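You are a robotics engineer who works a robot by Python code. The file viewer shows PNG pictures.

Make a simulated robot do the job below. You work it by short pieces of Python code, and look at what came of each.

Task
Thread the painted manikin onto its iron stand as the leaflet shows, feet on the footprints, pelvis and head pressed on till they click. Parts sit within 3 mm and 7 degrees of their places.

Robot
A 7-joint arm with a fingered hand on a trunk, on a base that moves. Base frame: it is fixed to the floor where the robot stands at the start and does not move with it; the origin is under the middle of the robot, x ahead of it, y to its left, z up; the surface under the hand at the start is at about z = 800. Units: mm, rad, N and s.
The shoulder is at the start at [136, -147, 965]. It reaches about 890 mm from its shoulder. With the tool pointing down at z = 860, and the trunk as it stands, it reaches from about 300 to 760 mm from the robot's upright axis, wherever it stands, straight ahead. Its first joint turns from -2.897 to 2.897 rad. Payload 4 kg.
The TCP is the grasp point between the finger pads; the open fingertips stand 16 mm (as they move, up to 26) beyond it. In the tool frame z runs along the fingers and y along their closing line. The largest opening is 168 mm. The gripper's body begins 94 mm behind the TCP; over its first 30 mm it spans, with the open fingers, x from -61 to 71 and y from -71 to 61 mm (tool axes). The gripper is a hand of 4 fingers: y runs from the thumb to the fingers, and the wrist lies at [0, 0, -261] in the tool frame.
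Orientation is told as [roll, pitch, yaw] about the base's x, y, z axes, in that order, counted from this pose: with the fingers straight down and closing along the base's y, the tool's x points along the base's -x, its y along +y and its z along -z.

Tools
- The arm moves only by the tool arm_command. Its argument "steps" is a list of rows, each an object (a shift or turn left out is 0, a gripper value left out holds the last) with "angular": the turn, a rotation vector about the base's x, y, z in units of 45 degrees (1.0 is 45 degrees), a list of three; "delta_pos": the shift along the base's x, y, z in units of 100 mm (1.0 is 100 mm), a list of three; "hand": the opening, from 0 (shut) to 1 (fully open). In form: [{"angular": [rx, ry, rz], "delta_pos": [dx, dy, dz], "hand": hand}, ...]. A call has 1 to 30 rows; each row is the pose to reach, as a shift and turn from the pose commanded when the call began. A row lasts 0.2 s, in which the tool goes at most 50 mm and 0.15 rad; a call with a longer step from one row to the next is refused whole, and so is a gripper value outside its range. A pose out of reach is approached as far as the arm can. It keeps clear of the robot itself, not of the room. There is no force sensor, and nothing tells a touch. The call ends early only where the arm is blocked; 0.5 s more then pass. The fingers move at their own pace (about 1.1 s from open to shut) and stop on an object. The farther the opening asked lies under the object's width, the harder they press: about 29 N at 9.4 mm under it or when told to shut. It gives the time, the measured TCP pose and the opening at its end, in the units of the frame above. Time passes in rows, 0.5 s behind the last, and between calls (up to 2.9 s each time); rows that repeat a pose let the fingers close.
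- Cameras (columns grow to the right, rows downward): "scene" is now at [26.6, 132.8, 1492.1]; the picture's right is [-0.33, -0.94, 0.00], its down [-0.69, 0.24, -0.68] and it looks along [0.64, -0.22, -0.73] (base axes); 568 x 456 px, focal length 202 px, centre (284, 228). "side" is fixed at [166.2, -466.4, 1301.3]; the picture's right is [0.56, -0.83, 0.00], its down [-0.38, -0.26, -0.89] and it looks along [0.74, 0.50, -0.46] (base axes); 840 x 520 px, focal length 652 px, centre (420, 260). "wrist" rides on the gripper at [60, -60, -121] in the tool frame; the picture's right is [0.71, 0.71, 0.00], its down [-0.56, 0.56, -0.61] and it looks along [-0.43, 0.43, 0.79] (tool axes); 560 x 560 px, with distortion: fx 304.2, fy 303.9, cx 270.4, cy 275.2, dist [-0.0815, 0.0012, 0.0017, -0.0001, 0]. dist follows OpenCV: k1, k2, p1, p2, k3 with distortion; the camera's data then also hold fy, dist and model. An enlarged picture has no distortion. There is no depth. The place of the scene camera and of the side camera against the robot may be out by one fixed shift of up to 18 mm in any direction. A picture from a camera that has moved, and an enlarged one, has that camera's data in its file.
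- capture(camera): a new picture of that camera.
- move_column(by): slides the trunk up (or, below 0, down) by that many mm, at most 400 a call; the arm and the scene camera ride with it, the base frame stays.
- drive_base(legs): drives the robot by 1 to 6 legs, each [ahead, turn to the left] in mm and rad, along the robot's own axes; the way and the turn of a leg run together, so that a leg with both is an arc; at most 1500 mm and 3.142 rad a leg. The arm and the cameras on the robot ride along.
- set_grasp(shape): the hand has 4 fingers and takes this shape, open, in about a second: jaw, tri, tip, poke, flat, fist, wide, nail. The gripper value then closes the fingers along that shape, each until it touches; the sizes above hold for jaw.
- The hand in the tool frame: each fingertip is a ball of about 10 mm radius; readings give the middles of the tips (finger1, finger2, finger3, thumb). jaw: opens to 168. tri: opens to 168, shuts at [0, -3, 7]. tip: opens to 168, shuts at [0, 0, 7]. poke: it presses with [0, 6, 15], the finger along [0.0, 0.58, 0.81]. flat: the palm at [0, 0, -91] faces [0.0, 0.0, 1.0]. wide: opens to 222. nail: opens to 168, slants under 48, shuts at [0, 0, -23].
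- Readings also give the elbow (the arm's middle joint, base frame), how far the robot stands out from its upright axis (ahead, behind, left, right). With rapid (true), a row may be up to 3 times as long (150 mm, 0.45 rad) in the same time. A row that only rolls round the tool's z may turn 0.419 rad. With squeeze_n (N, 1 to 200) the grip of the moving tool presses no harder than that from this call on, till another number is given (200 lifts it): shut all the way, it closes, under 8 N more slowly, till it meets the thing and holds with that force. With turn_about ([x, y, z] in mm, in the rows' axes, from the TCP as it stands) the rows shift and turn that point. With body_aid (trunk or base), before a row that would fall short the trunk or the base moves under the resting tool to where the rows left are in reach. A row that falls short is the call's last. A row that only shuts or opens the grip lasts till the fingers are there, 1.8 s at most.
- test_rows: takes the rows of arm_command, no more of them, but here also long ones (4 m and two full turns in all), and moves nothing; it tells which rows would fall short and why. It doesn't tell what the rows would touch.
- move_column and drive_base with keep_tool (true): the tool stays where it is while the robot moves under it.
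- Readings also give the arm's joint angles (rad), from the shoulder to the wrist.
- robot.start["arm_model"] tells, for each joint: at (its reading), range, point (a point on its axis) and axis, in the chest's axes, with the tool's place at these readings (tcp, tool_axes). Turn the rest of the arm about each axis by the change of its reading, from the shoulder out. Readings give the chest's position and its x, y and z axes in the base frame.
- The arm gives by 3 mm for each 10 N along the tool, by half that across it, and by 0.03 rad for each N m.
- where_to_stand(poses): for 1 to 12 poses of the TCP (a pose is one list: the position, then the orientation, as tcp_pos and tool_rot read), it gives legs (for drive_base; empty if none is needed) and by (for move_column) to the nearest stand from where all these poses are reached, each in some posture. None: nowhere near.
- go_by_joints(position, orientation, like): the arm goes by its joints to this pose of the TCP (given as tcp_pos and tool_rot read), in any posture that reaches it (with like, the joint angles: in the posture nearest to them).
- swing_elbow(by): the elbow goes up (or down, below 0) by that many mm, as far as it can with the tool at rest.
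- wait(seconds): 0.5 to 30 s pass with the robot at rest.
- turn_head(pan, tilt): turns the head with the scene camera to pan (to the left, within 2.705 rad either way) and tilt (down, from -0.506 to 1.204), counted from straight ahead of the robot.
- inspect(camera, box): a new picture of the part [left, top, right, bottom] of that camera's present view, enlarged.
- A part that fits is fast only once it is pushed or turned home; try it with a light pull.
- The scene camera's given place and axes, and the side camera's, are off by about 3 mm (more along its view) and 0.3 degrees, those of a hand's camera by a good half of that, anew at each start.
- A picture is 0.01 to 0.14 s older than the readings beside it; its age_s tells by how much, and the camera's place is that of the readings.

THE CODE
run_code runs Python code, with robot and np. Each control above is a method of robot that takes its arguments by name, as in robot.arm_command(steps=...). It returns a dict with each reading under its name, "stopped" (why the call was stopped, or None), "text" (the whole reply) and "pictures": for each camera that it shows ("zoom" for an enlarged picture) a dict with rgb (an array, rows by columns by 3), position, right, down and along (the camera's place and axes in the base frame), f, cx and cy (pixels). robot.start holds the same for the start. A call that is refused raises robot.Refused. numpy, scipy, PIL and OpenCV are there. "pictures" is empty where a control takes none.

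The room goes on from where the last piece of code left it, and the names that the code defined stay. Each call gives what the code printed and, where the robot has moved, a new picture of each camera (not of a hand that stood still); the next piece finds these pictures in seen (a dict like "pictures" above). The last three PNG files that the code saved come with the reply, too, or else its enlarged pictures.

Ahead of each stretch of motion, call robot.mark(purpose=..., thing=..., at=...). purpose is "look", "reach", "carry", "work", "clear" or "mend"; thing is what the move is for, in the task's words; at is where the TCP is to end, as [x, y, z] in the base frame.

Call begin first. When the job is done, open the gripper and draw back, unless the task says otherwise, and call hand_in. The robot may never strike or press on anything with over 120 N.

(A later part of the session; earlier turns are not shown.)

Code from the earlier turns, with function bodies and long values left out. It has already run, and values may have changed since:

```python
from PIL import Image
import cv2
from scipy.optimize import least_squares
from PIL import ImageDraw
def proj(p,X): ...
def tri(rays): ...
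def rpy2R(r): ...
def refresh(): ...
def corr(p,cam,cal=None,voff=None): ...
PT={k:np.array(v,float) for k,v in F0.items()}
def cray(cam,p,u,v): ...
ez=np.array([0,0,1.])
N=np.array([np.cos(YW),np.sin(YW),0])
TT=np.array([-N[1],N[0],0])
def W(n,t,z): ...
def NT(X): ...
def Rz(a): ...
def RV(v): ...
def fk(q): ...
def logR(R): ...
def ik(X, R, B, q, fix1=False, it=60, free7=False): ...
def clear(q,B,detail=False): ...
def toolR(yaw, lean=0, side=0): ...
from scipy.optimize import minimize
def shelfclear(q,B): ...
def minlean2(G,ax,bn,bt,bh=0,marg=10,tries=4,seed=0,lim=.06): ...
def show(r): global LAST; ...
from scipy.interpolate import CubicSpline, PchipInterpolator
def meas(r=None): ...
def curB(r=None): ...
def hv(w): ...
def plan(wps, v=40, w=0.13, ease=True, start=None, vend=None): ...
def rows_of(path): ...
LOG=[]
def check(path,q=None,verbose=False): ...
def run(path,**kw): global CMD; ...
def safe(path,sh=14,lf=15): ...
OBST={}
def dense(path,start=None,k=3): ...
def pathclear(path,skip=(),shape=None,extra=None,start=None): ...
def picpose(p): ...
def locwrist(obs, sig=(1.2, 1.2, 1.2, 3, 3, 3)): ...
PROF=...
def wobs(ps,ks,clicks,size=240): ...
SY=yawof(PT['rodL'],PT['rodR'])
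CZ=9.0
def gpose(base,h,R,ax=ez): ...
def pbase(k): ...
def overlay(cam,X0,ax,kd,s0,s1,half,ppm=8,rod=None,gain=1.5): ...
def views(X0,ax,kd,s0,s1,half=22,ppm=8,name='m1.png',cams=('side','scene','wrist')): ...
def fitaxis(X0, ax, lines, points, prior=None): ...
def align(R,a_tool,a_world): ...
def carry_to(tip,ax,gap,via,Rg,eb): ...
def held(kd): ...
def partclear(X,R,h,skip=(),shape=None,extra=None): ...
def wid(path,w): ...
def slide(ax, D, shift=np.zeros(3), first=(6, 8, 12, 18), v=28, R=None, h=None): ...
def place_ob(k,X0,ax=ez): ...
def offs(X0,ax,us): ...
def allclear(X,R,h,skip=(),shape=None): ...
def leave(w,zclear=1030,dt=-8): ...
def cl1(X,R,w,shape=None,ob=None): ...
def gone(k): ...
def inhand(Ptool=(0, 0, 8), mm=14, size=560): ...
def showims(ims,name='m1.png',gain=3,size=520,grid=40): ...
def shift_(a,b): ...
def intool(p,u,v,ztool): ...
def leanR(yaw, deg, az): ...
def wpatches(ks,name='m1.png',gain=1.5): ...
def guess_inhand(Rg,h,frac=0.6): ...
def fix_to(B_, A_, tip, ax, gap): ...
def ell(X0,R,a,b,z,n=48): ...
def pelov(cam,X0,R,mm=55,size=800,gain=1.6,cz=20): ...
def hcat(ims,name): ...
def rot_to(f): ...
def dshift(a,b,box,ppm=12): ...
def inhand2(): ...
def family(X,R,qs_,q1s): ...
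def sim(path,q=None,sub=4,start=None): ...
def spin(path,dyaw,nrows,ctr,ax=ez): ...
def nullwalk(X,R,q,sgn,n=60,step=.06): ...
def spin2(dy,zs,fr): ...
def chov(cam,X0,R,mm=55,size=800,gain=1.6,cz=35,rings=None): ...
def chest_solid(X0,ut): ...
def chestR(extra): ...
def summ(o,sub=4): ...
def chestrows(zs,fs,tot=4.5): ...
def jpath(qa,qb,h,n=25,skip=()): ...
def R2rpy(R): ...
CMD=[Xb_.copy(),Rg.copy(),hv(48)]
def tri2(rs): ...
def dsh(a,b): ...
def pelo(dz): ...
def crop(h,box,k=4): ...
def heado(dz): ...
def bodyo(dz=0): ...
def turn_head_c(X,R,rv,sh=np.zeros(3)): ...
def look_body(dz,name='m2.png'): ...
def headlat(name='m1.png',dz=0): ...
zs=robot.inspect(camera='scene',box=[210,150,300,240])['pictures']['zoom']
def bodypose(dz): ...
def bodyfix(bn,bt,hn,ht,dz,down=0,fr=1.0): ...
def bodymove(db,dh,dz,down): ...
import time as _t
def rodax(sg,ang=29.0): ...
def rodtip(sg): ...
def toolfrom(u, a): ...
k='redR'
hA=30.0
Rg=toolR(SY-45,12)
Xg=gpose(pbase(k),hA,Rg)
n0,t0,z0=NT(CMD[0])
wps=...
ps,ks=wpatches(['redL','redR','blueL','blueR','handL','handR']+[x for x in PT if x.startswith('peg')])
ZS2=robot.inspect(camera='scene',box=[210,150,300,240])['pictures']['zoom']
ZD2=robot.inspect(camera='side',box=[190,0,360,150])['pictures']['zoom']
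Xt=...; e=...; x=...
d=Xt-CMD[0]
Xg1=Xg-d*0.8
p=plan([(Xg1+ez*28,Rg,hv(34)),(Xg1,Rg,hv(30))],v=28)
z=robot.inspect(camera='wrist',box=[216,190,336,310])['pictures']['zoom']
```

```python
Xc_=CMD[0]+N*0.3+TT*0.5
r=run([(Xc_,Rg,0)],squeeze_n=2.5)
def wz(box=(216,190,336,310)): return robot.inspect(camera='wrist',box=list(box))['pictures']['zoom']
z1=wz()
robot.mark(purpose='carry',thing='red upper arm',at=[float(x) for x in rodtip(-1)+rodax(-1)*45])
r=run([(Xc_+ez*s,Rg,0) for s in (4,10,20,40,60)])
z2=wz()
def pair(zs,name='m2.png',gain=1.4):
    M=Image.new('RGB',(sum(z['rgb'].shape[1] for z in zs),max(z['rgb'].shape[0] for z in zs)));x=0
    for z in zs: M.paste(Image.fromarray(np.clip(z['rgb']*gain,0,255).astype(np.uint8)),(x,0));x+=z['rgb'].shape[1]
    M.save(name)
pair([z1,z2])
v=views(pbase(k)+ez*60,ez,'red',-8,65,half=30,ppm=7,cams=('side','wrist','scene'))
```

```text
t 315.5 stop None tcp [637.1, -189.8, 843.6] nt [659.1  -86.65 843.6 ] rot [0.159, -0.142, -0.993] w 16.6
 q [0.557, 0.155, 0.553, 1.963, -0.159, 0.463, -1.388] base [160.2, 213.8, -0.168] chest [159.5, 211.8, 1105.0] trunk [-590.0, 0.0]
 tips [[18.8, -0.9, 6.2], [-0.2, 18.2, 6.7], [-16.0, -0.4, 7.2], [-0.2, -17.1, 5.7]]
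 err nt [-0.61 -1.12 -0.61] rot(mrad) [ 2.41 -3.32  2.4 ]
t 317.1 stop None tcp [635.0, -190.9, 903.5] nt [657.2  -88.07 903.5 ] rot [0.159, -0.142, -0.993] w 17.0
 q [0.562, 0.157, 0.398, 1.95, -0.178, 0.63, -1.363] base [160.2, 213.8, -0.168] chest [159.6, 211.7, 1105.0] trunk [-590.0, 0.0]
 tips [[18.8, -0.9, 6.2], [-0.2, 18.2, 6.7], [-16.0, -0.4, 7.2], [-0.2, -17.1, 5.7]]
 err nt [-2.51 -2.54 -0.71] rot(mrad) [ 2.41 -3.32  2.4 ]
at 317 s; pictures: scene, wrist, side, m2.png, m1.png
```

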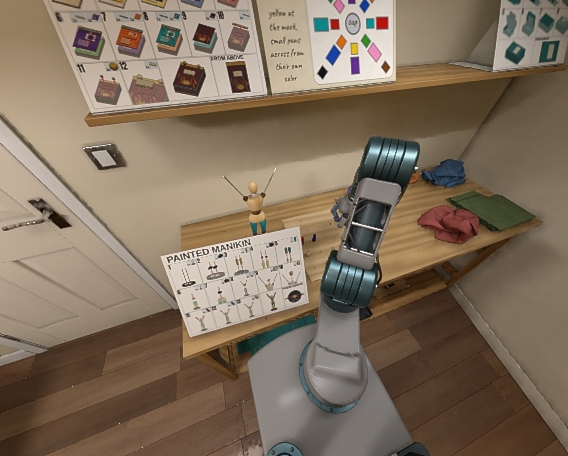

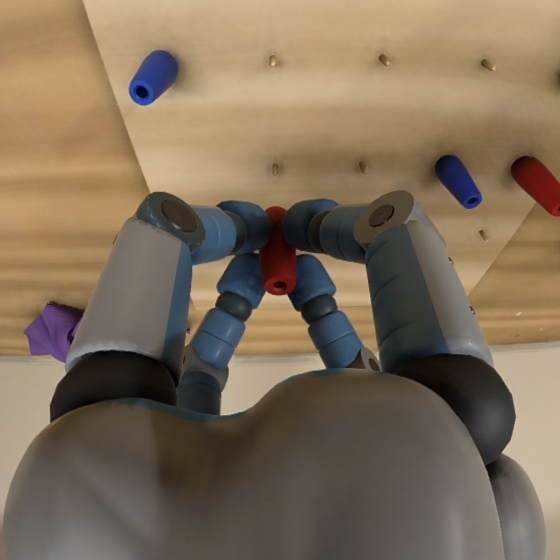

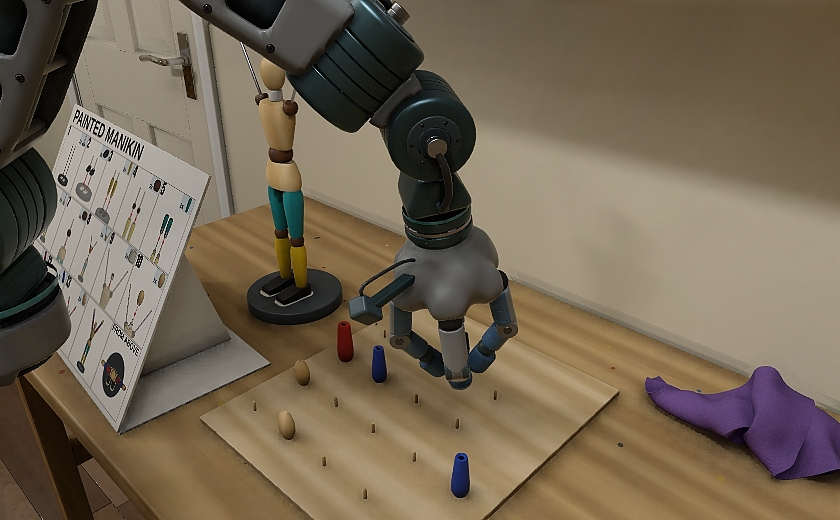

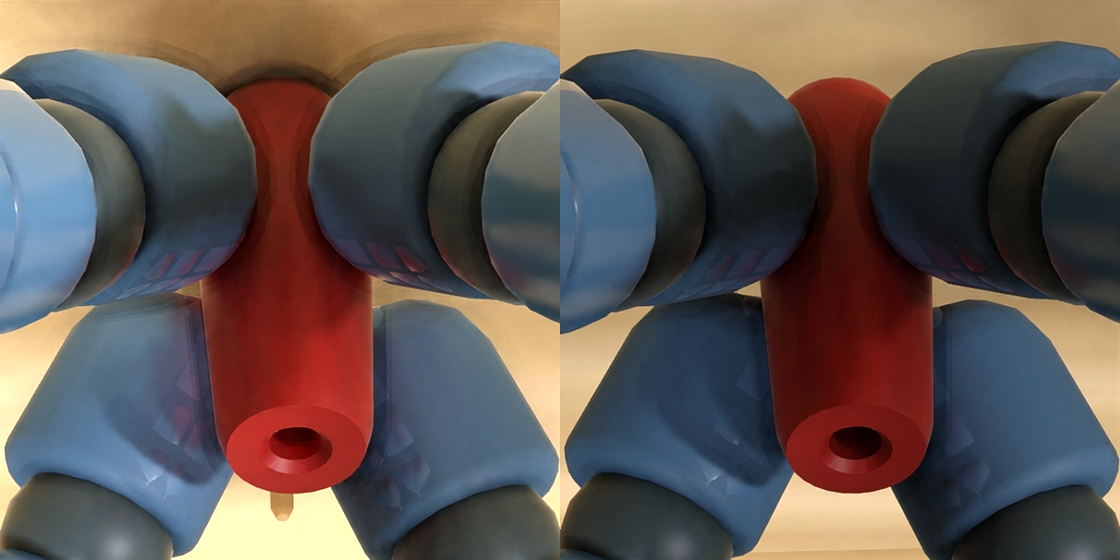

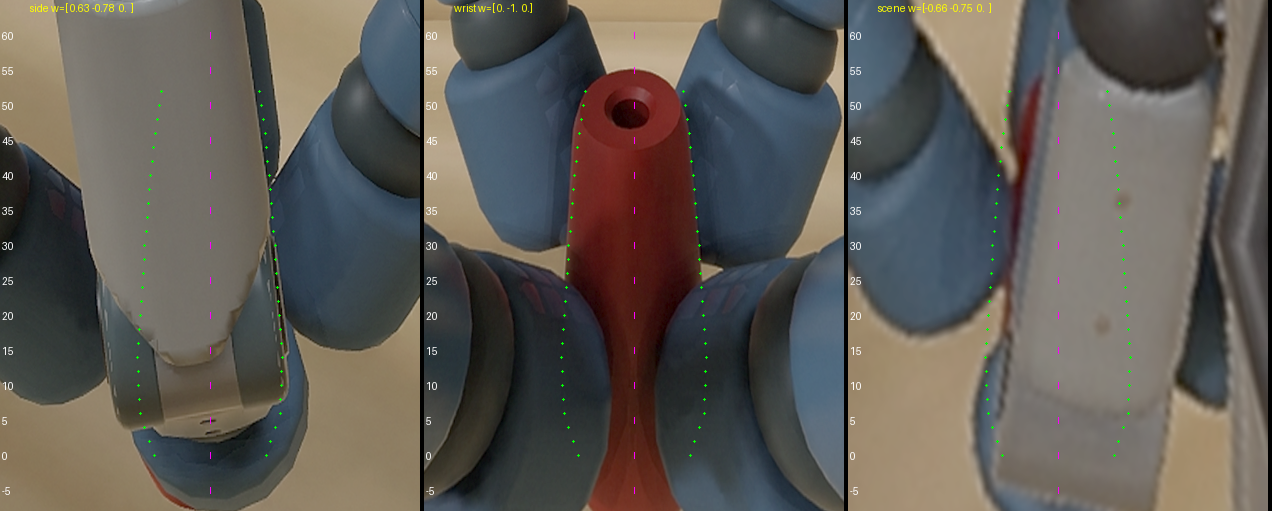

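```python
def sdf_rev(kd,rho,s):
    z,rr=PROF[kd];P=np.array([[0,z[0]]]+list(zip(rr,z))+[[0,z[-1]]],float);Q=np.c_[rho,s];dm=np.full(len(Q),1e9)
    for a,b in zip(P[:-1],P[1:]):
        ab=b-a;tt=np.clip((Q-a)@ab/(ab@ab),0,1);dm=np.minimum(dm,np.linalg.norm(Q-a-tt[:,None]*ab,axis=1))
    ins=(s>z[0])&(s<z[-1])&(rho<np.interp(s,z,rr));return np.where(ins,-dm,dm)
def raygap(kd,B_,A_,o,d):
    t0=(B_+A_*PROF[kd][0][-1]/2-o)@d;P=o+np.outer(t0+np.arange(-45,45,.15),d)-B_;s=P@A_;rho=np.linalg.norm(P-np.outer(s,A_),axis=1);return sdf_rev(kd,rho,s).min()
def fitpart(kd,B0,A0,edges=(),pts=(),grip=None,sb=6,sa=0.2):
    # edges: (o,d,sigma) rays grazing the outline; pts: (o,d,s,sigma) rays through the axis point s; grip: (point,h,sig_lat,sig_h)
    e1=np.cross(A0,N);e1/=np.linalg.norm(e1);e2=np.cross(A0,e1)
    def un(x): A_=A0+(e1*x[3]+e2*x[4])/40;return B0+x[:3],A_/np.linalg.norm(A_)
    def res(x):
        B_,A_=un(x);r=[raygap(kd,B_,A_,o,d)/sg for o,d,sg in edges]
        for o,d,s,sg in pts: r+=list(np.cross(B_+A_*s-o,d)/sg)
        if grip: r+=list(np.cross(grip[0]-B_,A_)/grip[2])+[((grip[0]-B_)@A_-grip[1])/grip[3]]
        return np.r_[r,x[:3]/sb,x[3:]/40/sa]
    s=least_squares(res,np.zeros(5),diff_step=None,x_scale=1,jac=lambda x:np.array([(res(x+dx)-res(x-dx))/0.3 for dx in np.eye(5)*0.15]).T)
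    print(' fit res',np.round(s.fun[:-5],1));return un(s.x)
def outline(cam,p,kd,B_,A_,gain=1.4,extra=(),dpos=None):
    im=Image.fromarray(np.clip(p['rgb']*gain,0,255).astype(np.uint8));dr=ImageDraw.Draw(im);pc=corr(p,cam)
    if dpos is not None: pc=dict(pc,position=pc['position']+dpos)
    z,rr=PROF[kd];e1=np.cross(A_,N);e1/=np.linalg.norm(e1);e2=np.cross(A_,e1);an=np.linspace(0,2*np.pi,40,endpoint=False)
    ring=lambda s,r:B_+A_*s+np.outer(np.cos(an),e1)*r+np.outer(np.sin(an),e2)*r
    U=proj(pc,np.vstack([ring(s,r) for s,r in zip(z,rr)]));h=cv2.convexHull(U.astype(np.float32))[:,0]
    dr.line([tuple(x) for x in h]+[tuple(h[0])],fill=(0,255,0),width=1)
    for u in proj(pc,ring(z[-1],rr[-1])): dr.ellipse([u[0]-1,u[1]-1,u[0]+1,u[1]+1],fill='yellow')
    for u in proj(pc,ring(0,rr[0])): dr.ellipse([u[0]-1,u[1]-1,u[0]+1,u[1]+1],fill='cyan')
    for P_ in [B_]+list(extra):
        u=proj(pc,P_);dr.line([u[0]-4,u[1],u[0]+4,u[1]],fill='magenta');dr.line([u[0],u[1]-4,u[0],u[1]+4],fill='magenta')
    return im
def fit_inhand(z,kd,top,edges,h,HB0,HA0):
    X,R=picpose(z);ed=[cray('wrist',z,*u)+(0.2,) for u in edges];pt=[cray('wrist',z,*top)+(PROF[kd][0][-1],0.15)] if top else []
    B_,A_=fitpart(kd,X+R@HB0,R@HA0,ed,pt,grip=(X+R[:,2]*CZ,h,0.6,1.2))
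    hb_,ha_=R.T@(B_-X),R.T@A_;print('in hand: B',hb_.round(1),'A',ha_.round(3),'lean',round(np.degrees(np.arccos(-ha_[2])),1),'grip h',round((X+R[:,2]*CZ-B_)@A_,1))
    return hb_,ha_,outline('wrist',z,kd,B_,A_)
HB0,HA0=guess_inhand(Rg,28.5,0.9)
HB,HA,im=fit_inhand(z2,'red',(297,448),[(279,77),(201,290),(372,290),(213,420),(371,420)],28.5,HB0,HA0);im.save('m2.png')
print(Rg.T@ez)
# wires: scene picture now, side pictures from the last look
RS={-1:(cray('scene',ZS2,393,83),cray('scene',ZS2,328,223)),1:(cray('scene',ZS2,124,131),cray('scene',ZS2,232,239))}
print([ (r_['time_s'],list(r_['pictures'].keys())) for r_ in LOG[-14:]])
```

```text
fit res [ 0.2 -0.2  0.7  2.8  1.3  0.5  0.3  0.6 -1.6 -0.5 -0.1 -0.9]
in hand: B [ 3.5 -3.4 36. ] A [-0.09  0.14 -0.99] lean 9.4 grip h 27.4
[-0.14  0.15 -0.98]
[(293.0, []), (294.6, []), (296.3, []), (298.2, []), (299.4, []), (300.5, []), (305.4, []), (307.1, []), (307.7, []), (309.1, []), (312.9, []), (314.3, []), (315.5, []), (317.1, [])]
at 317 s; pictures: m2.png
```

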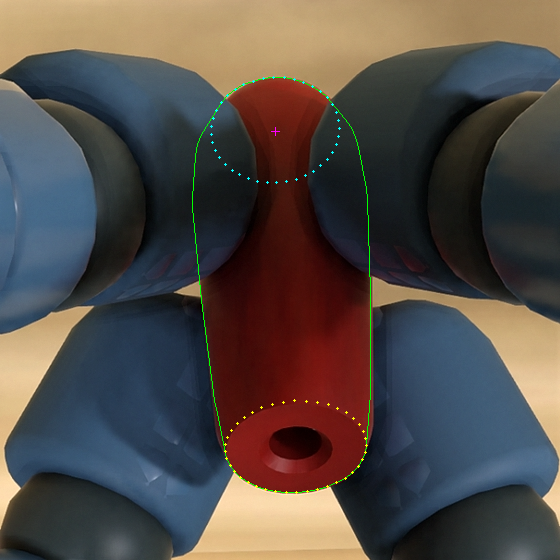

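```python
def hitplane(ray_,o2,d1,d2):
    nn=np.cross(d1,d2);o,d=ray_;return o+d*((o2-o)@nn/(d@nn))
sl={1:((370,323),(294,120)),-1:((478,362),(493,290))}
ROD={}
for sg in (1,-1):
    (o2,d1),(_,d2)=[cray('side',ZD2,*u) for u in sl[sg]]
    T_=hitplane(RS[sg][0],o2,d1,d2);S_,e_=tri([RS[sg][1],(o2,d1)]);a_=(T_-S_)/np.linalg.norm(T_-S_)
    print(sg,'tip',NT(T_),'shoulder',NT(S_),np.round(e_,1),'len',np.linalg.norm(T_-S_).round(1),'ang',np.degrees(np.arccos(a_[2])).round(1),NT(a_),'nominal',NT(rodtip(sg)))
    ROD[sg]=(T_,a_)
ims=[outline('side',ZD2,'red',rodtip(sg)-rodax(sg)*112,rodax(sg),extra=[rodtip(sg)-rodax(sg)*s for s in range(0,112,16)]) for sg in (1,)]
```

```text
1 tip [ 718.02  361.03 1196.44] shoulder [ 716.08  309.14 1100.99] [0.2 0.2] len 108.7 ang 28.5 [0.02 0.48 0.88] nominal [ 719.38  361.66 1196.5 ]
-1 tip [ 711.82  191.12 1197.67] shoulder [ 715.18  241.4  1097.54] [0.4 0.4] len 112.1 ang 26.7 [-0.03 -0.45  0.89] nominal [ 712.58  190.   1196.5 ]
at 317 s; pictures: none, as the robot has not moved
```

```python
def unit(v): return v/np.linalg.norm(v)
ROD[-1]=(ROD[-1][0],unit(W(-0.028,-0.457,0.889)-W(0,0,0)));ROD[1]=(ROD[1][0],unit(W(0.02,0.47,0.883)-W(0,0,0)))
def ang(a,b): return float(np.degrees(np.arccos(np.clip(unit(a)@unit(b),-1,1))))
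def armplan(sg,kd,marg=16,lim=.12,gap=7,front=42,depth=28,verbose=True):
    T_,a_=ROD[sg];h=(np.array([0,0,CZ])-HB)@HA;G=T_+a_*(gap+h)
    for it in range(2):
        o=minlean2(G,a_,124,234.5,-0.012,marg=marg,tries=3,lim=lim);z=W(*o[1])-W(0,0,0)
        R_=toolfrom(-z,a_)
        # roll so that the piece's own lean lies in the plane of wire and hand
        want=R_.T@a_;roll=np.arctan2(want[1],want[0])-np.arctan2(HA[1],HA[0]);roll=(roll+np.pi)%(2*np.pi)-np.pi;R_=R_@RV(np.array([0,0,np.clip(roll,-.3,.3)]))
        A_=R_@HA;X_=T_+A_*gap-R_@HB;G=X_+R_[:,2]*7
    q=min((ik(X_,R_,curB(),np.r_[o[2],q7]) for q7 in (-1.5,-1,-.5,0)),key=lambda r:r[1]+np.abs(r[0][:6]-o[2]).max())[0]
    Xp=X_-N*front+ez*2;back=[(X_+(Xp-X_)*s,R_,0) for s in (.25,.5,.75,1)];qp=sim(back,q=q,start=(X_,R_,0))[-1][3]
    print('hand-wire %.1f piece-wire %.1f'%(ang(-R_[:,2],a_),ang(A_,a_)),'hover',NT(X_),q.round(2),clear(q,curB()),'pre',qp.round(2),clear(qp,curB()))
    Xe=T_-a_*depth+a_*h-R_[:,2]*CZ;oo=sim([(X_+(Xe-X_)*s,R_,0) for s in (.25,.5,.75,1)],q=q,start=(X_,R_,0));print(' stroke',[x[0] for x in oo[3::4]],oo[-1][3].round(2),'err',max(x[2] for x in oo).round(1))
    return X_,R_,Xp,qp
gone(k)
Xh,Rr,Xp,qp=armplan(-1,'red')
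o=jpath(np.array(LAST['joint angles']),qp,0);print([[int(v) for v in x[3]] for x in o[::3]])
```

```text
hand-wire 15.0 piece-wire 5.7 hover [ 705.99  174.18 1237.07] [ 0.61 -0.71  0.3   0.85  1.02  1.89 -0.67] (17, 'hand', 105, 'l1') pre [ 0.68 -0.83  0.16  1.03  1.14  1.85 -0.75] (57, 'hand', 113, 'l1')
 stroke [19, 22, 26, 30] [ 0.67 -0.85  0.36  0.87  1.3   1.82 -0.88] err 0.1
joint path: shelf 26 leaflet 100 parts (40.5, 'chestp')
[[657, -89, 904], [666, -102, 939], [676, -101, 982], [684, -86, 1027], [690, -56, 1072], [692, -12, 1114], [689, 43, 1155], [680, 106, 1195], [664, 174, 1239]]
at 317 s; pictures: none, as the robot has not moved
```

```python
def gbj(X,R,like,h=None):
    global CMD
    r=robot.go_by_joints(position=[float(x) for x in X],orientation=[float(x) for x in R2rpy(R)],like=[float(x) for x in like]);LOG.append(r);show(r)
    CMD=[X.copy(),R.copy(),CMD[2] if h is None else h];Xm,Rm=meas(r);print(' err nt',NT(Xm-X),'rot',1e3*NT(logR(Rm@R.T)),'dq',(np.array(r['joint angles'])-like).round(2));refresh();return r
Xh,Rr,Xp,qp=armplan(-1,'red',front=50)
o=jpath(np.array(LAST['joint angles']),qp,0);assert min(x[0] for x in o)>22
robot.mark(purpose='carry',thing='red upper arm',at=[float(x) for x in Xh])
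r=gbj(Xp,Rr,qp)
z3=wz();HB,HA,im=fit_inhand(z2,'red',(297,448),[(279,77),(201,290),(372,290),(213,420),(371,420)],28.5,HB0,HA0)
pair([z2,z3])
zs=robot.inspect(camera='side',box=[200,0,360,130])['pictures']['zoom'];Image.fromarray(np.clip(zs['rgb']*1.4,0,255).astype(np.uint8)).save('m3.png')
```

```text
hand-wire 15.0 piece-wire 5.7 hover [ 705.99  174.18 1237.07] [ 0.61 -0.71  0.3   0.85  1.02  1.89 -0.67] (17, 'hand', 105, 'l1') pre [ 0.69 -0.85  0.13  1.06  1.17  1.84 -0.76] (65, 'hand', 115, 'l1')
 stroke [19, 22, 26, 30] [ 0.67 -0.85  0.36  0.87  1.3   1.82 -0.88] err 0.1
joint path: shelf 30 leaflet 100 parts (46.3, 'chestp')
Traceback (most recent call last):
  File "code259", line 8, in <module>
    r=gbj(Xp,Rr,qp)
  File "code259", line 3, in gbj
    r=robot.go_by_joints(position=[float(x) for x in X],orientation=[float(x) for x in R2rpy(R)],like=[float(x) for x in like]);LOG.append(r);show(r)
Refused: it found no way there; nothing moved
at 317 s; pictures: scene, wrist, side
```

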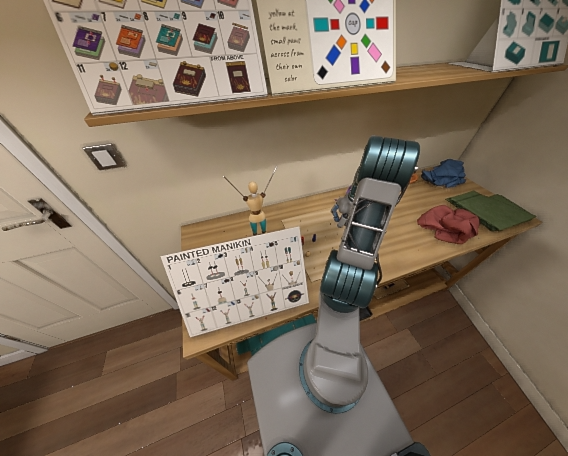

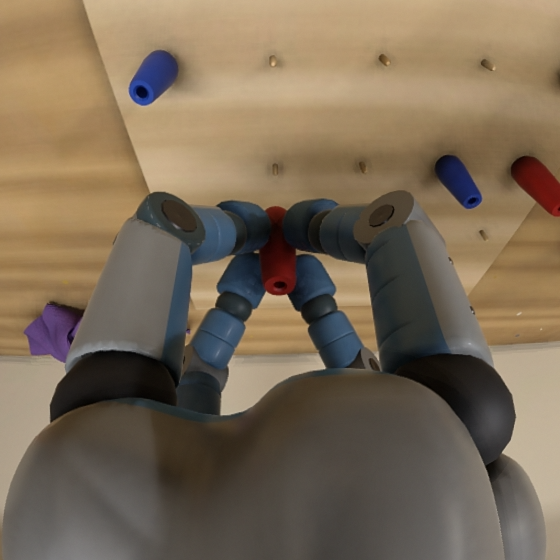

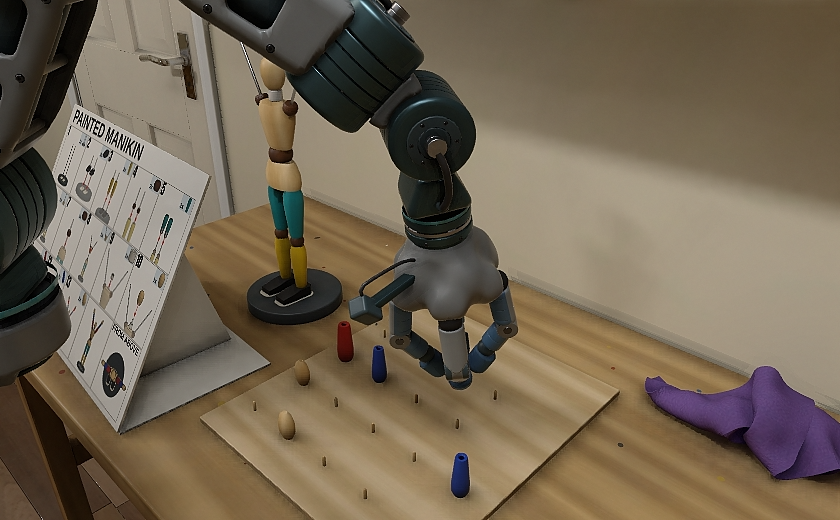

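```python
def fkpath(qa,qb,n,h):
    B=curB();Rb=Rz(B[2]);o=np.array([B[0],B[1],B[3]]);out=[]
    for s in np.linspace(0,1,n+1)[1:]:
        X,R,_,_=fk(qa+(qb-qa)*s);out.append((Rb@X+o,Rb@R,h))
    return out
qa=np.array(LAST['joint angles'])
pp=fkpath(qa,qp,16,0);pp[-1]=(Xp,Rr,0)
oo=sim(pp);print(summ(oo))
for x in oo[3::4]: print(x[0],x[1],round(x[2],1),x[3].round(2))
tr=robot.test_rows(steps=rows_of(pp));print(tr['text'])
tr=robot.test_rows(steps=rows_of(pp+[(Xh,Rr,0)]));print(tr['text'])
print(robot.where_to_stand(poses=[[float(v) for v in np.r_[Xh,R2rpy(Rr)]]])['text'])
print(R2rpy(Rr),np.abs(rpy2R(R2rpy(Rr))-Rr).max())
```

```text
shelf 30 j6 err 0.2 maxstep 1.09 q5 [-0.18 0.89] q6max 1.87 qend [ 1.18 -1.42  0.4   0.69  0.89  1.87 -0.41]
176 j5 0.2 [ 0.54  0.14  0.38  1.89 -0.1   0.71 -1.34]
156 j5 0.2 [ 0.51  0.13  0.37  1.83 -0.02  0.78 -1.31]
136 j6 0.2 [ 0.48  0.12  0.35  1.78  0.06  0.86 -1.29]
112 j6 0.2 [ 0.45  0.11  0.33  1.72  0.14  0.93 -1.26]
89 j6 0.2 [ 0.42  0.1   0.31  1.67  0.22  1.   -1.23]
68 j6 0.2 [ 0.4   0.09  0.29  1.62  0.29  1.07 -1.2 ]
49 j6 0.2 [ 0.37  0.08  0.27  1.57  0.36  1.15 -1.17]
34 j6 0.2 [ 0.34  0.08  0.25  1.53  0.42  1.22 -1.13]
30 j6 0.1 [ 0.31  0.07  0.22  1.49  0.47  1.29 -1.08]
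32 j6 0.1 [ 0.29  0.07  0.19  1.45  0.49  1.37 -1.  ]
40 j6 0.1 [ 0.28  0.06  0.14  1.44  0.4   1.44 -0.83]
60 hand 0.1 [ 0.48 -0.16  0.08  1.44 -0.09  1.51 -0.25]
64 hand 0.0 [ 1.14 -1.18  0.35  1.01  0.37  1.65 -0.29]
58 hand 0.0 [ 1.18 -1.3   0.39  0.87  0.59  1.73 -0.36]
58 hand 0.2 [ 1.19 -1.37  0.4   0.77  0.75  1.8  -0.39]
65 hand 0.2 [ 1.18 -1.42  0.4   0.69  0.89  1.87 -0.41]
every row is in reach
fingertips at the last pose, as now bent (base frame): [[683.0, 86.0, 1240.0], [693.0, 63.0, 1236.0], [672.0, 55.0, 1227.0], [661.0, 76.0, 1231.0]]
every row is in reach
fingertips at the last pose, as now bent (base frame): [[732.0, 78.0, 1238.0], [743.0, 55.0, 1234.0], [721.0, 47.0, 1225.0], [711.0, 68.0, 1229.0]]
legs: []
by: 0.0
[ 0.16  0.33 -1.91] 3.3306690738754696e-16
at 317 s; pictures: scene, wrist, side
```

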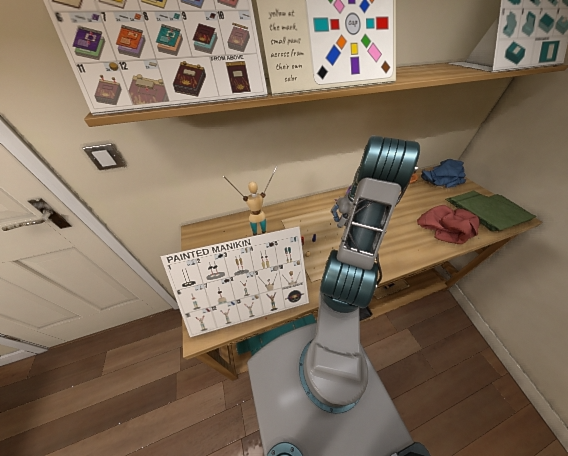

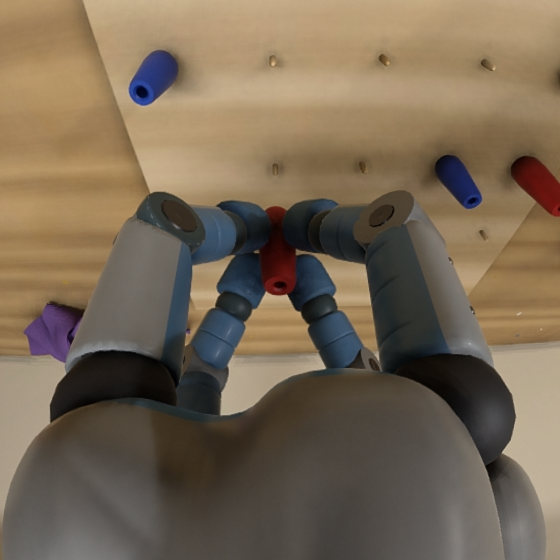

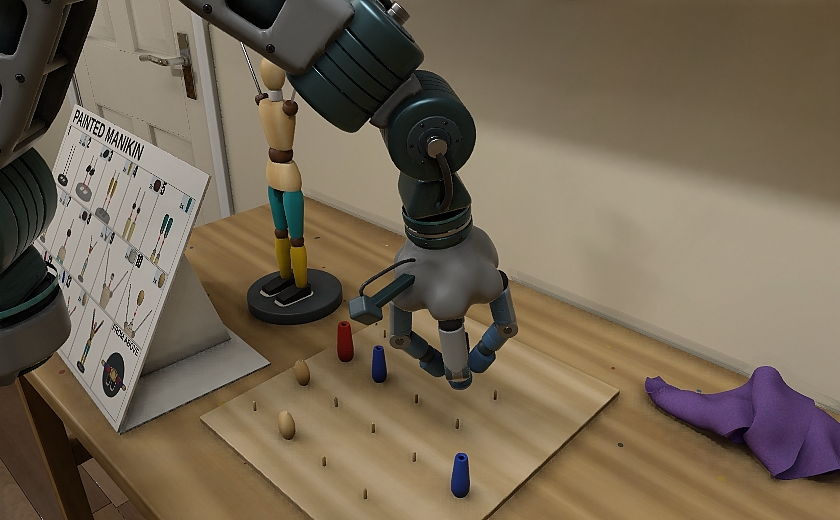

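```python
qh=sim([(Xh,Rr,0)],q=qp,start=(Xp,Rr,0),sub=8)[-1][3];print(qh.round(2))
def prepose(Xh,Rr,qh,front,dz,dt,lean,n=8):
    Xp=Xh-N*front+ez*dz+TT*dt;rv=-TT*np.radians(lean)
    back=[(Xh+(Xp-Xh)*s,RV(rv*s)@Rr,0) for s in np.linspace(0,1,n+1)[1:]];oo=sim(back,q=qh,start=(Xh,Rr,0));return back[-1][0],back[-1][1],oo[-1][3],max(x[2] for x in oo)
for front,dz,dt,lean in ((80,0,0,0),(110,0,0,0),(110,10,0,3),(130,10,0,3),(100,20,0,4),(100,0,-30,2),(140,20,-30,4)):
    a,b,q_,e_=prepose(Xh,Rr,qh,front,dz,dt,lean);print((front,dz,dt,lean),q_.round(2),round(e_,1),clear(q_,curB()),end=' ');jpath(qa,q_,0)
```

```text
[ 0.61 -0.71  0.3   0.85  1.02  1.89 -0.67]
(80, 0, 0, 0) [ 0.72 -0.93  0.04  1.18  1.27  1.82 -0.83] 0.0 (95, 'hand', 120, 'l1') joint path: shelf 43 leaflet 100 parts (67.5, 'chestp')
(110, 0, 0, 0) [ 0.75 -0.99 -0.06  1.29  1.33  1.8  -0.85] 0.0 (125, 'hand', 123, 'l1') joint path: shelf 57 leaflet 100 parts (69.3, 'blueR')
(110, 10, 0, 3) [ 0.75 -1.01 -0.08  1.27  1.38  1.78 -0.89] 0.1 (129, 'hand', 123, 'l1') joint path: shelf 57 leaflet 100 parts (69.3, 'blueR')
(130, 10, 0, 3) [ 0.75 -1.05 -0.16  1.34  1.39  1.77 -0.87] 0.1 (149, 'hand', 124, 'l1') joint path: shelf 65 leaflet 100 parts (69.3, 'blueR')
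(100, 20, 0, 4) [ 0.73 -0.97 -0.07  1.23  1.29  1.79 -0.82] 0.0 (121, 'hand', 120, 'l1') joint path: shelf 53 leaflet 100 parts (69.3, 'blueR')
(100, 0, -30, 2) [ 0.82 -0.97  0.    1.22  1.38  1.82 -0.99] 0.0 (118, 'hand', 133, 'l1') joint path: shelf 60 leaflet 100 parts (69.3, 'blueR')
(140, 20, -30, 4) [ 0.82 -0.99 -0.18  1.34  1.28  1.82 -0.87] 0.1 (159, 'hand', 133, 'l1') joint path: shelf 74 leaflet 100 parts (69.3, 'blueR')
at 317 s; pictures: none, as the robot has not moved
```

```python
Xp,Rp_,qp,e_=prepose(Xh,Rr,qh,100,12,-8,2);print(qp.round(2));o=jpath(qa,qp,0);assert min(x[0] for x in o)>40
robot.mark(purpose='carry',thing='red upper arm',at=[float(x) for x in Xh])
try:
    r=gbj(Xp,Rp_,qp)
    z3=wz();pair([z2,z3])
    zs=robot.inspect(camera='side',box=[200,0,360,130])['pictures']['zoom'];Image.fromarray(np.clip(zs['rgb']*1.4,0,255).astype(np.uint8)).save('m3.png')
except robot.Refused as e_: print('refused',e_)
```

```text
[ 0.75 -0.95 -0.05  1.23  1.26  1.81 -0.83]
joint path: shelf 54 leaflet 100 parts (69.3, 'blueR')
refused it found no way there; nothing moved
at 317 s; pictures: scene, wrist, side
```

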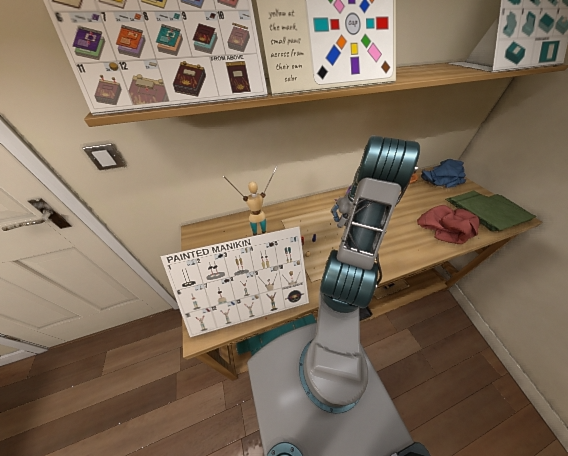

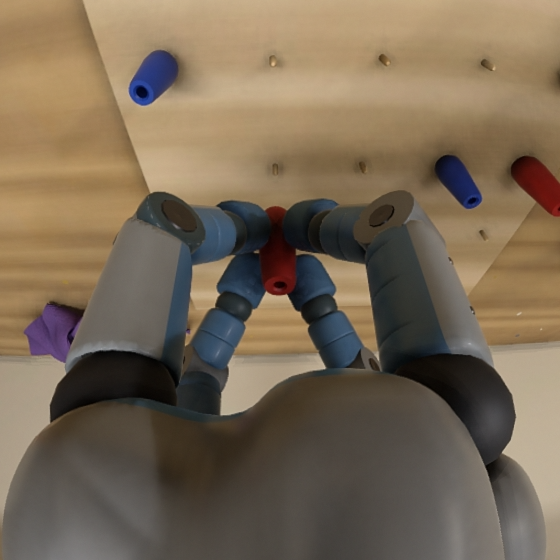

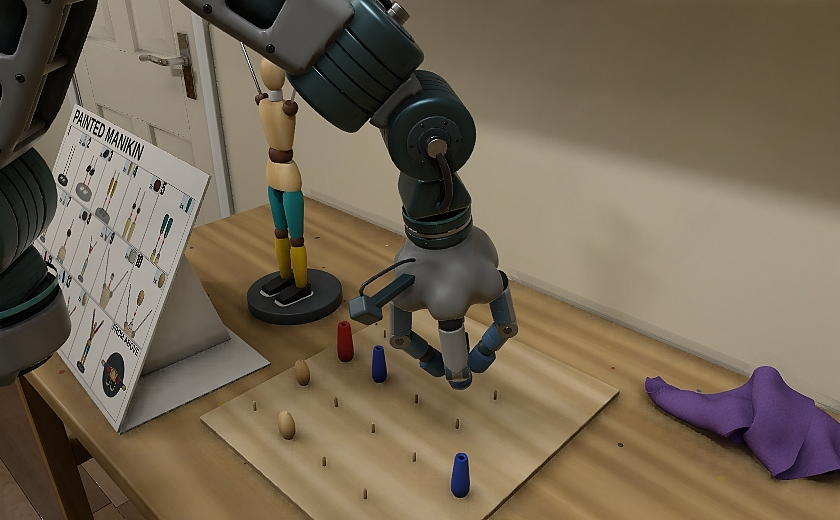

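```python
for nm,(X_,R_,q_) in {'hover':(Xh,Rr,qh),'pre':(Xp,Rp_,qp)}.items():
    for sgn in (1,-1):
        o=nullwalk(X_,R_,q_,sgn,n=24,step=.1)
        print(nm,sgn);[print('   ',x[0].round(2),round(x[1]),x[2][:2]) for x in o[::3]]
t0=_t.time();q_=qa.copy()
for i in range(200): fk(q_)
print((_t.time()-t0)/200)
```

```text
hover 1
    [ 0.56 -0.64  0.28  0.87  1.03  1.89 -0.7 ] 1347 (17, 'hand')
    [ 0.4  -0.41  0.24  0.93  1.05  1.9  -0.79] 1351 (17, 'hand')
    [ 0.24 -0.17  0.23  0.95  1.04  1.93 -0.86] 1352 (17, 'hand')
    [ 0.09  0.08  0.24  0.94  1.    1.96 -0.91] 1352 (17, 'hand')
    [-0.02  0.24  0.26  0.92  0.97  1.98 -0.93] 1350 (17, 'hand')
    [-0.02  0.24  0.26  0.92  0.97  1.98 -0.93] 1350 (17, 'hand')
    [-0.02  0.24  0.26  0.92  0.97  1.98 -0.93] 1350 (17, 'hand')
    [-0.02  0.24  0.26  0.92  0.97  1.98 -0.93] 1350 (17, 'hand')
hover -1
    [ 0.66 -0.78  0.32  0.82  1.    1.88 -0.63] 1343 (17, 'hand')
    [ 0.81 -0.96  0.39  0.72  0.92  1.89 -0.52] 1334 (17, 'hand')
    [ 0.94 -1.11  0.48  0.58  0.82  1.91 -0.4 ] 1321 (17, 'hand')
    [ 1.04 -1.21  0.58  0.42  0.7   1.96 -0.27] 1305 (17, 'hand')
    [ 1.06 -1.23  0.61  0.37  0.67  1.98 -0.24] 1299 (17, 'hand')
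    [ 1.06 -1.23  0.61  0.37  0.67  1.98 -0.24] 1299 (17, 'hand')
    [ 1.06 -1.23  0.61  0.37  0.67  1.98 -0.24] 1299 (17, 'hand')
    [ 1.06 -1.23  0.61  0.37  0.67  1.98 -0.24] 1299 (17, 'hand')
pre 1
    [ 0.8  -1.02 -0.02  1.2   1.26  1.81 -0.8 ] 1368 (117, 'hand')
    [ 0.96 -1.23  0.05  1.11  1.23  1.79 -0.73] 1365 (117, 'hand')
    [ 1.12 -1.41  0.14  1.01  1.17  1.79 -0.65] 1360 (117, 'hand')
    [ 1.28 -1.56  0.24  0.89  1.07  1.81 -0.55] 1352 (117, 'hand')
    [ 1.42 -1.69  0.33  0.76  0.95  1.83 -0.45] 1341 (117, 'hand')
    [ 1.55 -1.79  0.44  0.6   0.83  1.87 -0.34] 1327 (117, 'hand')
    [ 1.65 -1.86  0.55  0.43  0.7   1.93 -0.24] 1310 (117, 'hand')
    [ 1.69 -1.88  0.62  0.31  0.63  1.98 -0.18] 1298 (117, 'hand')
pre -1
    [ 0.69 -0.87 -0.07  1.25  1.26  1.82 -0.85] 1369 (117, 'hand')
    [ 0.54 -0.64 -0.12  1.31  1.24  1.85 -0.91] 1370 (117, 'hand')
    [ 0.4  -0.39 -0.15  1.34  1.2   1.89 -0.97] 1370 (117, 'hand')
    [ 0.26 -0.14 -0.15  1.35  1.15  1.92 -1.03] 1370 (117, 'hand')
    [ 0.12  0.11 -0.14  1.35  1.11  1.96 -1.09] 1370 (117, 'hand')
    [ 0.03  0.28 -0.12  1.33  1.07  1.98 -1.13] 1370 (117, 'hand')
    [ 0.03  0.28 -0.12  1.33  1.07  1.98 -1.13] 1370 (117, 'hand')
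    [ 0.03  0.28 -0.12  1.33  1.07  1.98 -1.13] 1370 (117, 'hand')
0.00020485401153564454
at 317 s; pictures: none, as the robot has not moved
```

```python
def fkw(q):
    B=curB();Rb=Rz(B[2]);X,R,_,_=fk(np.array(q,float));return Rb@X+np.array([B[0],B[1],B[3]]),Rb@R
def qsim(path,q,start,sub=3,B=None):
    B=B or curB();X0,R0_=start[:2];Q=[];E=[]
    for X,R,h in path:
        rv=logR(R@R0_.T)
        for s in range(1,sub+1): q,e=ik(X0+(X-X0)*s/sub,RV(rv*s/sub)@R0_,B,q,it=12)
        Q.append(q);E.append(e);X0,R0_=X,R
    return np.array(Q),np.array(E)
def inplane(n,t,z,lean,Rref,q1,side=0):
    # tool leaned toward the robot within the arm's plane (for that q1), rolled like Rref
    B=curB();S=np.array([B[0],B[1],0])+Rz(B[2]+q1)@np.array([L1,0,0]);X=W(n,t,z);d=X-S;d[2]=0;d=unit(d);s=np.cross(ez,d)
    zt=-ez*np.cos(np.radians(lean))+d*np.sin(np.radians(lean));zt=unit(zt+s*np.tan(np.radians(side)))
    v=np.cross(Rref[:,2],zt);return X,RV(unit(v)*np.arcsin(np.linalg.norm(v)))@Rref,0
P_=fk(np.zeros(7))[2];L1=float(np.linalg.norm(P_[1][:2]));print(L1,P_.round(0))
Rmid=RV(logR(Rr@Rg.T)*0.7)@Rg
Xq=Xh-N*55+ez*3
for q1c,side in ((0.2,0),(0.5,0),(0.5,1),(0.5,2),(0.8,0)):
    wps=[(W(645,-50,1010),toolR(SY-55,14),0),inplane(600,50,1140,13,Rmid,q1c,side),inplane(590,100,1205,11,Rmid,q1c,side),inplane(600,130,1240,12,Rr,q1c,side+3),(Xq,Rr,0)]
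    p=plan(wps,v=36,w=.1);p2=p+[(Xq+(Xh-Xq)*s,Rr,0) for s in (.4,.8,1)];Q,E=qsim(p2,qa,CMD)
    print(q1c,side,len(p),'step',np.abs(np.diff(np.vstack([qa,Q]),axis=0)).max().round(2),'err',E.max().round(1),'shelf',min(shelfclear(q_,curB()) for q_ in Q[:-3]).round(),'end',Q[-1].round(2))
    if (q1c,side)==(0.5,0): print(Q.round(2))
```

```text
225.93131073137604 [[  60.    0. -160.]
 [ 226.    0.  -80.]
 [ 226.    0.    0.]
 [ 262.    0.  262.]
 [ 226.   -0.  474.]
 [ 226.   -0.  549.]
 [ 226.   -0.  619.]]
0.2 0 20 step 0.8 err 0.2 shelf 70.0 end [-0.02  0.24  0.26  0.92  0.97  1.98 -0.93]
0.5 0 20 step 0.91 err 0.2 shelf 70.0 end [-0.02  0.24  0.26  0.92  0.97  1.98 -0.93]
[[ 0.55  0.16  0.34  1.96 -0.19  0.67 -1.32]
 [ 0.54  0.18  0.24  1.97 -0.22  0.75 -1.24]
 [ 0.53  0.19  0.14  1.98 -0.25  0.83 -1.15]
 [ 0.5   0.2   0.04  1.99 -0.25  0.91 -1.04]
 [ 0.46  0.21 -0.05  2.   -0.21  0.98 -0.94]
 [ 0.42  0.21 -0.13  2.01 -0.15  1.03 -0.85]
 [ 0.36  0.22 -0.19  2.01 -0.07  1.09 -0.78]
 [ 0.29  0.22 -0.25  2.    0.06  1.16 -0.73]
 [ 0.2   0.22 -0.29  1.95  0.25  1.26 -0.74]
 [ 0.09  0.25 -0.29  1.85  0.48  1.36 -0.89]
 [-0.15  0.49 -0.18  1.64  0.87  1.45 -1.28]
 [-0.69  1.4   0.03  1.33 -0.05  1.6  -0.72]
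 [-0.69  1.34  0.02  1.28  0.08  1.65 -0.7 ]
 [-0.69  1.32  0.02  1.24  0.13  1.67 -0.63]
 [-0.69  1.29  0.02  1.21  0.24  1.7  -0.61]
 [-0.67  1.2   0.08  1.13  0.54  1.77 -0.81]
 [-0.64  1.15  0.15  1.03  0.68  1.86 -0.93]
 [-0.59  1.1   0.22  0.95  0.76  1.96 -1.  ]
 [-0.28  0.67  0.11  1.1   0.93  1.98 -1.06]
 [-0.1   0.4   0.07  1.15  1.02  1.98 -1.07]
 [-0.09  0.36  0.15  1.06  1.    1.98 -1.02]
 [-0.05  0.29  0.22  0.97  0.98  1.98 -0.96]
 [-0.02  0.24  0.26  0.92  0.97  1.98 -0.93]]
0.5 1 20 step 0.81 err 0.2 shelf 70.0 end [-0.02  0.24  0.26  0.92  0.97  1.98 -0.93]
0.5 2 20 step 0.55 err 0.2 shelf 70.0 end [-0.02  0.24  0.26  0.92  0.97  1.98 -0.93]
0.8 0 20 step 1.07 err 0.2 shelf 70.0 end [-0.02  0.24  0.26  0.92  0.97  1.98 -0.93]
at 317 s; pictures: none, as the robot has not moved
```

```python
def nullv(q):
    x,r_,P_,A_=fk(q);J=np.vstack([np.cross(A_,x-P_).T,A_.T*300]);return np.linalg.svd(J)[2][-1]
def horiz(q0_,guides,n=160):
    # follow joint guides (only q1+q2 counts of the first two) without self-motion
    Gd=np.array([q0_]+list(guides));s=np.r_[0,np.cumsum(np.linalg.norm(np.diff(Gd,axis=0),axis=1))];f=PchipInterpolator(s,Gd);Y=f(np.linspace(0,s[-1],n));q=q0_.copy();Q=[q.copy()]
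    for y in Y[1:]:
        v=nullv(q);dq=y-q;u=np.array([1,-1.6,0,0,0,0,0.]);u[1]=v[1]/v[0] if abs(v[0])>.2 else -1.5
        a=-(v@dq)/(v@u) if abs(v@u)>.25 else 0
        dq=dq+np.clip(a,-.5,.5)*u;dq-=v*(v@dq);q=q+dq;Q.append(q.copy())
    return np.array(Q)
def qrows(Q,h,v=42,w=.125,wq=.16):
    P=[fkw(q) for q in Q];d=[max(np.linalg.norm(b[0]-a[0])/v,np.linalg.norm(logR(b[1]@a[1].T))/w,np.abs(q2-q1).max()/wq) for a,b,q1,q2 in zip(P[:-1],P[1:],Q[:-1],Q[1:])]
    c=np.r_[0,np.cumsum(d)];m=int(np.ceil(c[-1]));return [fkw([np.interp(u,c,Q[:,j]) for j in range(7)])+(h,) for u in np.linspace(0,c[-1],m+1)[1:]]
for q_ in ([0.35,0.12,-0.12,1.68,0,1.35,-0.3],[0.3,0.12,-0.12,1.45,0,1.62,-0.1],[0.3,0.1,-0.12,1.38,0,1.72,0],[0.25,0.1,-0.1,1.35,0.5,1.78,-0.4],[0.25,-0.1,0.02,1.2,1.1,1.9,-0.95]):
    X_,R_=fkw(q_);print(NT(X_).round(),NT(R_[:,2]).round(2),NT(R_@np.array([.707,-.707,0])).round(2),round(shelfclear(np.array(q_),curB())))
print(NT(Rr[:,2]).round(2),NT(Rr@np.array([.707,-.707,0])).round(2))
```

```text
[ 649.   12. 1155.] [ 0.2  -0.11 -0.97] [-0.55  0.81 -0.2 ] 105
[ 636.   47. 1217.] [ 0.17 -0.08 -0.98] [-0.42  0.89 -0.15] 84
[ 624.   59. 1234.] [ 0.15 -0.06 -0.99] [-0.36  0.93 -0.11] 89
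[ 618.   76. 1234.] [ 0.16  0.04 -0.99] [-0.33  0.94 -0.01] 96
[ 650.  149. 1240.] [ 0.23  0.25 -0.94] [-0.51  0.85  0.1 ] 72
[ 0.22  0.28 -0.93] [-0.56  0.82  0.12]
at 317 s; pictures: none, as the robot has not moved
```

```python
def minlean3(G,ax,q1,marg=17,q6max=1.88,x0=None):
    B=curB();Rb=Rz(B[2]);o=np.array([B[0],B[1],B[3]])
    def st(x):
        X,R,P,A=fk(np.r_[q1,x,0]);z=Rb@R[:,2];return Rb@X+o+7*z,z
    cons=[dict(type='eq',fun=lambda x:(st(x)[0]-G)/100),dict(type='ineq',fun=lambda x:np.array([(shelfclear(np.r_[q1,x,0],B)-marg)/100]))]
    bounds=[(-2,2),(-1,1.5),(.3,2.4),(-1.25,1.25),(1.62,q6max)]
    s=minimize(lambda x:1+st(x)[1]@ax,x0 if x0 is not None else np.r_[-q1,.3,.9,-np.sign(ax@TT)*.9,1.85],method='SLSQP',constraints=cons,bounds=bounds,options=dict(maxiter=80,ftol=1e-7))
    assert np.abs(cons[0]['fun'](s.x)).max()<.01
    return st(s.x)[1],np.r_[q1,s.x]
def armplan(sg,q1,marg=17,q6max=1.88,gap=7,depth=28):
    T_,a_=ROD[sg];h=(np.array([0,0,CZ])-HB)@HA;G=T_+a_*(gap+h)
    for it in range(2):
        z,q6_=minlean3(G,a_,q1,marg,q6max);R_=toolfrom(-z,a_)
        want=R_.T@a_;roll=np.arctan2(want[1],want[0])-np.arctan2(HA[1],HA[0]);roll=(roll+np.pi)%(2*np.pi)-np.pi;R_=R_@RV(np.array([0,0,np.clip(roll,-.3,.3)]))
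        A_=R_@HA;X_=T_+A_*gap-R_@HB;G=X_+R_[:,2]*7
    q=min((ik(X_,R_,curB(),np.r_[q6_,q7],fix1=True) for q7 in (-1.5,-1,-.5,0)),key=lambda r:r[1]+np.abs(r[0][:6]-q6_).max())[0]
    print('hand-wire %.1f piece-wire %.1f'%(ang(-R_[:,2],a_),ang(A_,a_)),'hover',NT(X_).round(1),NT(R_[:,2]).round(2),q.round(2),clear(q,curB()))
    Xe=T_-a_*depth+a_*h-R_[:,2]*CZ;oo=sim([(X_+(Xe-X_)*s,R_,0) for s in (.25,.5,.75,1)],q=q,start=(X_,R_,0));print(' stroke',[x[0] for x in oo[3::4]],oo[-1][3].round(2),'err',max(x[2] for x in oo).round(1))
    return X_,R_,q
for q1_ in (0.15,0.3): Xh,Rr,qh=armplan(-1,q1_,q6max=1.89)
Xh,Rr,qh=armplan(-1,0.2,q6max=1.89)
Xq=Xh-N*45+ez*3;qq=sim([(Xq,Rr,0)],q=qh,start=(Xh,Rr,0),sub=6)[-1][3];print(qq.round(2))
q7c=qq[6]+qq[4]*0.85
Q=horiz(qa,[[0.42,0.14,0.02,1.9,-0.03,1.0,(qa[6]+q7c)/2-.15],[0.35,0.12,-0.12,1.68,0,1.36,q7c-.25],[0.3,0.12,-0.12,1.46,0,1.61,q7c-.03],[0.3,0.1,-0.12,1.38,0.04,1.72,q7c],[0.25,0.1,-0.08,1.33,qq[4]*.5,1.77,q7c-qq[4]*.42],qq])
print(Q[::16].round(2),Q[-1].round(2),NT(fkw(Q[-1])[0]),NT(Xq))
```

```text
hand-wire 17.0 piece-wire 7.7 hover [ 705.5  175.8 1237.7] [ 0.21  0.23 -0.95] [ 0.15 -0.06  0.2   0.98  0.95  1.89 -0.66] (17, 'hand', 78, 'l1')
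 stroke [17, 21, 25, 28] [ 0.11 -0.09  0.23  1.05  1.28  1.83 -0.94] err 0.1
hand-wire 16.1 piece-wire 6.7 hover [ 705.7  175.  1237.4] [ 0.22  0.26 -0.94] [ 0.3  -0.28  0.21  0.96  1.01  1.89 -0.71] (17, 'hand', 82, 'l1')
 stroke [18, 21, 26, 29] [ 0.29 -0.34  0.25  1.02  1.34  1.83 -0.98] err 0.1
hand-wire 16.7 piece-wire 7.3 hover [ 705.6  175.5 1237.6] [ 0.21  0.24 -0.95] [ 0.2  -0.13  0.2   0.98  0.97  1.89 -0.68] (17, 'hand', 79, 'l1')
 stroke [18, 21, 25, 28] [ 0.17 -0.17  0.24  1.04  1.3   1.83 -0.96] err 0.1
[ 0.2  -0.14  0.03  1.18  1.05  1.87 -0.76]
[[ 0.56  0.16  0.4   1.95 -0.18  0.63 -1.36]
 [ 0.48  0.17  0.2   1.94 -0.09  0.79 -1.11]
 [ 0.4   0.2   0.05  1.91 -0.04  0.95 -0.85]
 [ 0.34  0.23 -0.04  1.85 -0.02  1.11 -0.55]
 [ 0.29  0.24 -0.11  1.74 -0.    1.27 -0.24]
 [ 0.28  0.21 -0.12  1.58 -0.    1.47  0.  ]
 [ 0.23  0.2  -0.12  1.38  0.04  1.72  0.13]
 [ 0.3   0.06 -0.1   1.35  0.28  1.75 -0.07]
 [ 0.37 -0.1  -0.07  1.32  0.57  1.78 -0.35]
 [ 0.36 -0.21 -0.03  1.26  0.82  1.82 -0.57]] [ 0.3  -0.3   0.03  1.18  1.05  1.87 -0.76] [ 656.98  179.05 1240.48] [ 660.55  175.52 1240.56]
at 317 s; pictures: none, as the robot has not moved
```

```python
def blend(p,start,end):
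    # shift model poses so that they begin at the commanded pose and end at the wanted one
    out=[];n=len(p);a=fkw(np.array(LAST['joint angles']));dX0=start[0]-a[0];dr0=logR(start[1]@a[1].T);dX1=end[0]-p[-1][0];dr1=logR(end[1]@p[-1][1].T)
    for i,(X,R,h) in enumerate(p):
        s=(i+1)/n;w0=max(0,1-s*2.5);w1=max(0,(s-.7)/.3);out.append((X+dX0*w0+dX1*w1,RV(dr0*w0+dr1*w1)@R,h))
    return out
def easeQ(Q,h,**kw):
    p=qrows(Q,h,**kw);a=fkw(Q[0]);mid=lambda a,b,s:(a[0]+(b[0]-a[0])*s,RV(logR(b[1]@a[1].T)*s)@a[1],h)
    return [mid(a,p[0],.4)]+p[:-1]+[mid(p[-2],p[-1],.7),p[-1]]
p=blend(easeQ(Q,0,v=42,w=.13,wq=.2),CMD,(Xq,Rr))
print(len(p),[round(np.linalg.norm(b[0]-a[0])) for a,b in zip([CMD]+p,p)]);print([round(np.linalg.norm(logR(b[1]@a[1].T)),2) for a,b in zip([CMD]+p,p)])
for tilt in (0,.01,-.01):
    pp=[(X,RV(N*tilt)@R,h) for X,R,h in p];Q_,E=qsim(pp,qa,CMD)
    print(tilt,'step',np.abs(np.diff(np.vstack([qa,Q_]),axis=0)).max().round(2),'err',E.max().round(1),'end',Q_[-1].round(2))
print(summ(sim(p)));check(p);pathclear(p,extra=held('red'))
print(robot.test_rows(steps=rows_of(p+[(Xh,Rr,0),(Xh-ROD[-1][1]*35,Rr,0)]))['text'])
```

```text
20 [16, 25, 40, 34, 29, 24, 23, 24, 25, 26, 37, 27, 25, 20, 6, 9, 27, 41, 29, 12]
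[np.float64(0.05), np.float64(0.07), np.float64(0.13), np.float64(0.13), np.float64(0.13), np.float64(0.13), np.float64(0.13), np.float64(0.13), np.float64(0.13), np.float64(0.13), np.float64(0.12), np.float64(0.03), np.float64(0.05), np.float64(0.07), np.float64(0.07), np.float64(0.07), np.float64(0.09), np.float64(0.1), np.float64(0.06), np.float64(0.02)]
0 step 0.2 err 0.1 end [ 0.3  -0.3   0.03  1.18  1.06  1.86 -0.72]
0.01 step 0.22 err 0.2 end [ 0.49 -0.58  0.07  1.13  1.09  1.84 -0.65]
-0.01 step 0.18 err 0.2 end [ 0.12  0.    0.03  1.18  1.01  1.88 -0.78]
shelf 60 hand err 0.2 maxstep 0.20 q5 [-0.18 1.06] q6max 1.86 qend [ 0.3  -0.29  0.03  1.18  1.06  1.86 -0.72]
rows 20 min shelf (60, 'hand') min leaflet (79, 'l1') max ik err 0.2 q end [ 0.34 -0.36  0.04  1.17  1.07  1.85 -0.7 ]
parts clear 38.2 chestp [661, 176, 1241]
every row is in reach
fingertips at the last pose, as now bent (base frame): [[737.0, 95.0, 1206.0], [745.0, 70.0, 1203.0], [723.0, 65.0, 1195.0], [715.0, 86.0, 1199.0]]
at 317 s; pictures: scene, wrist, side
```

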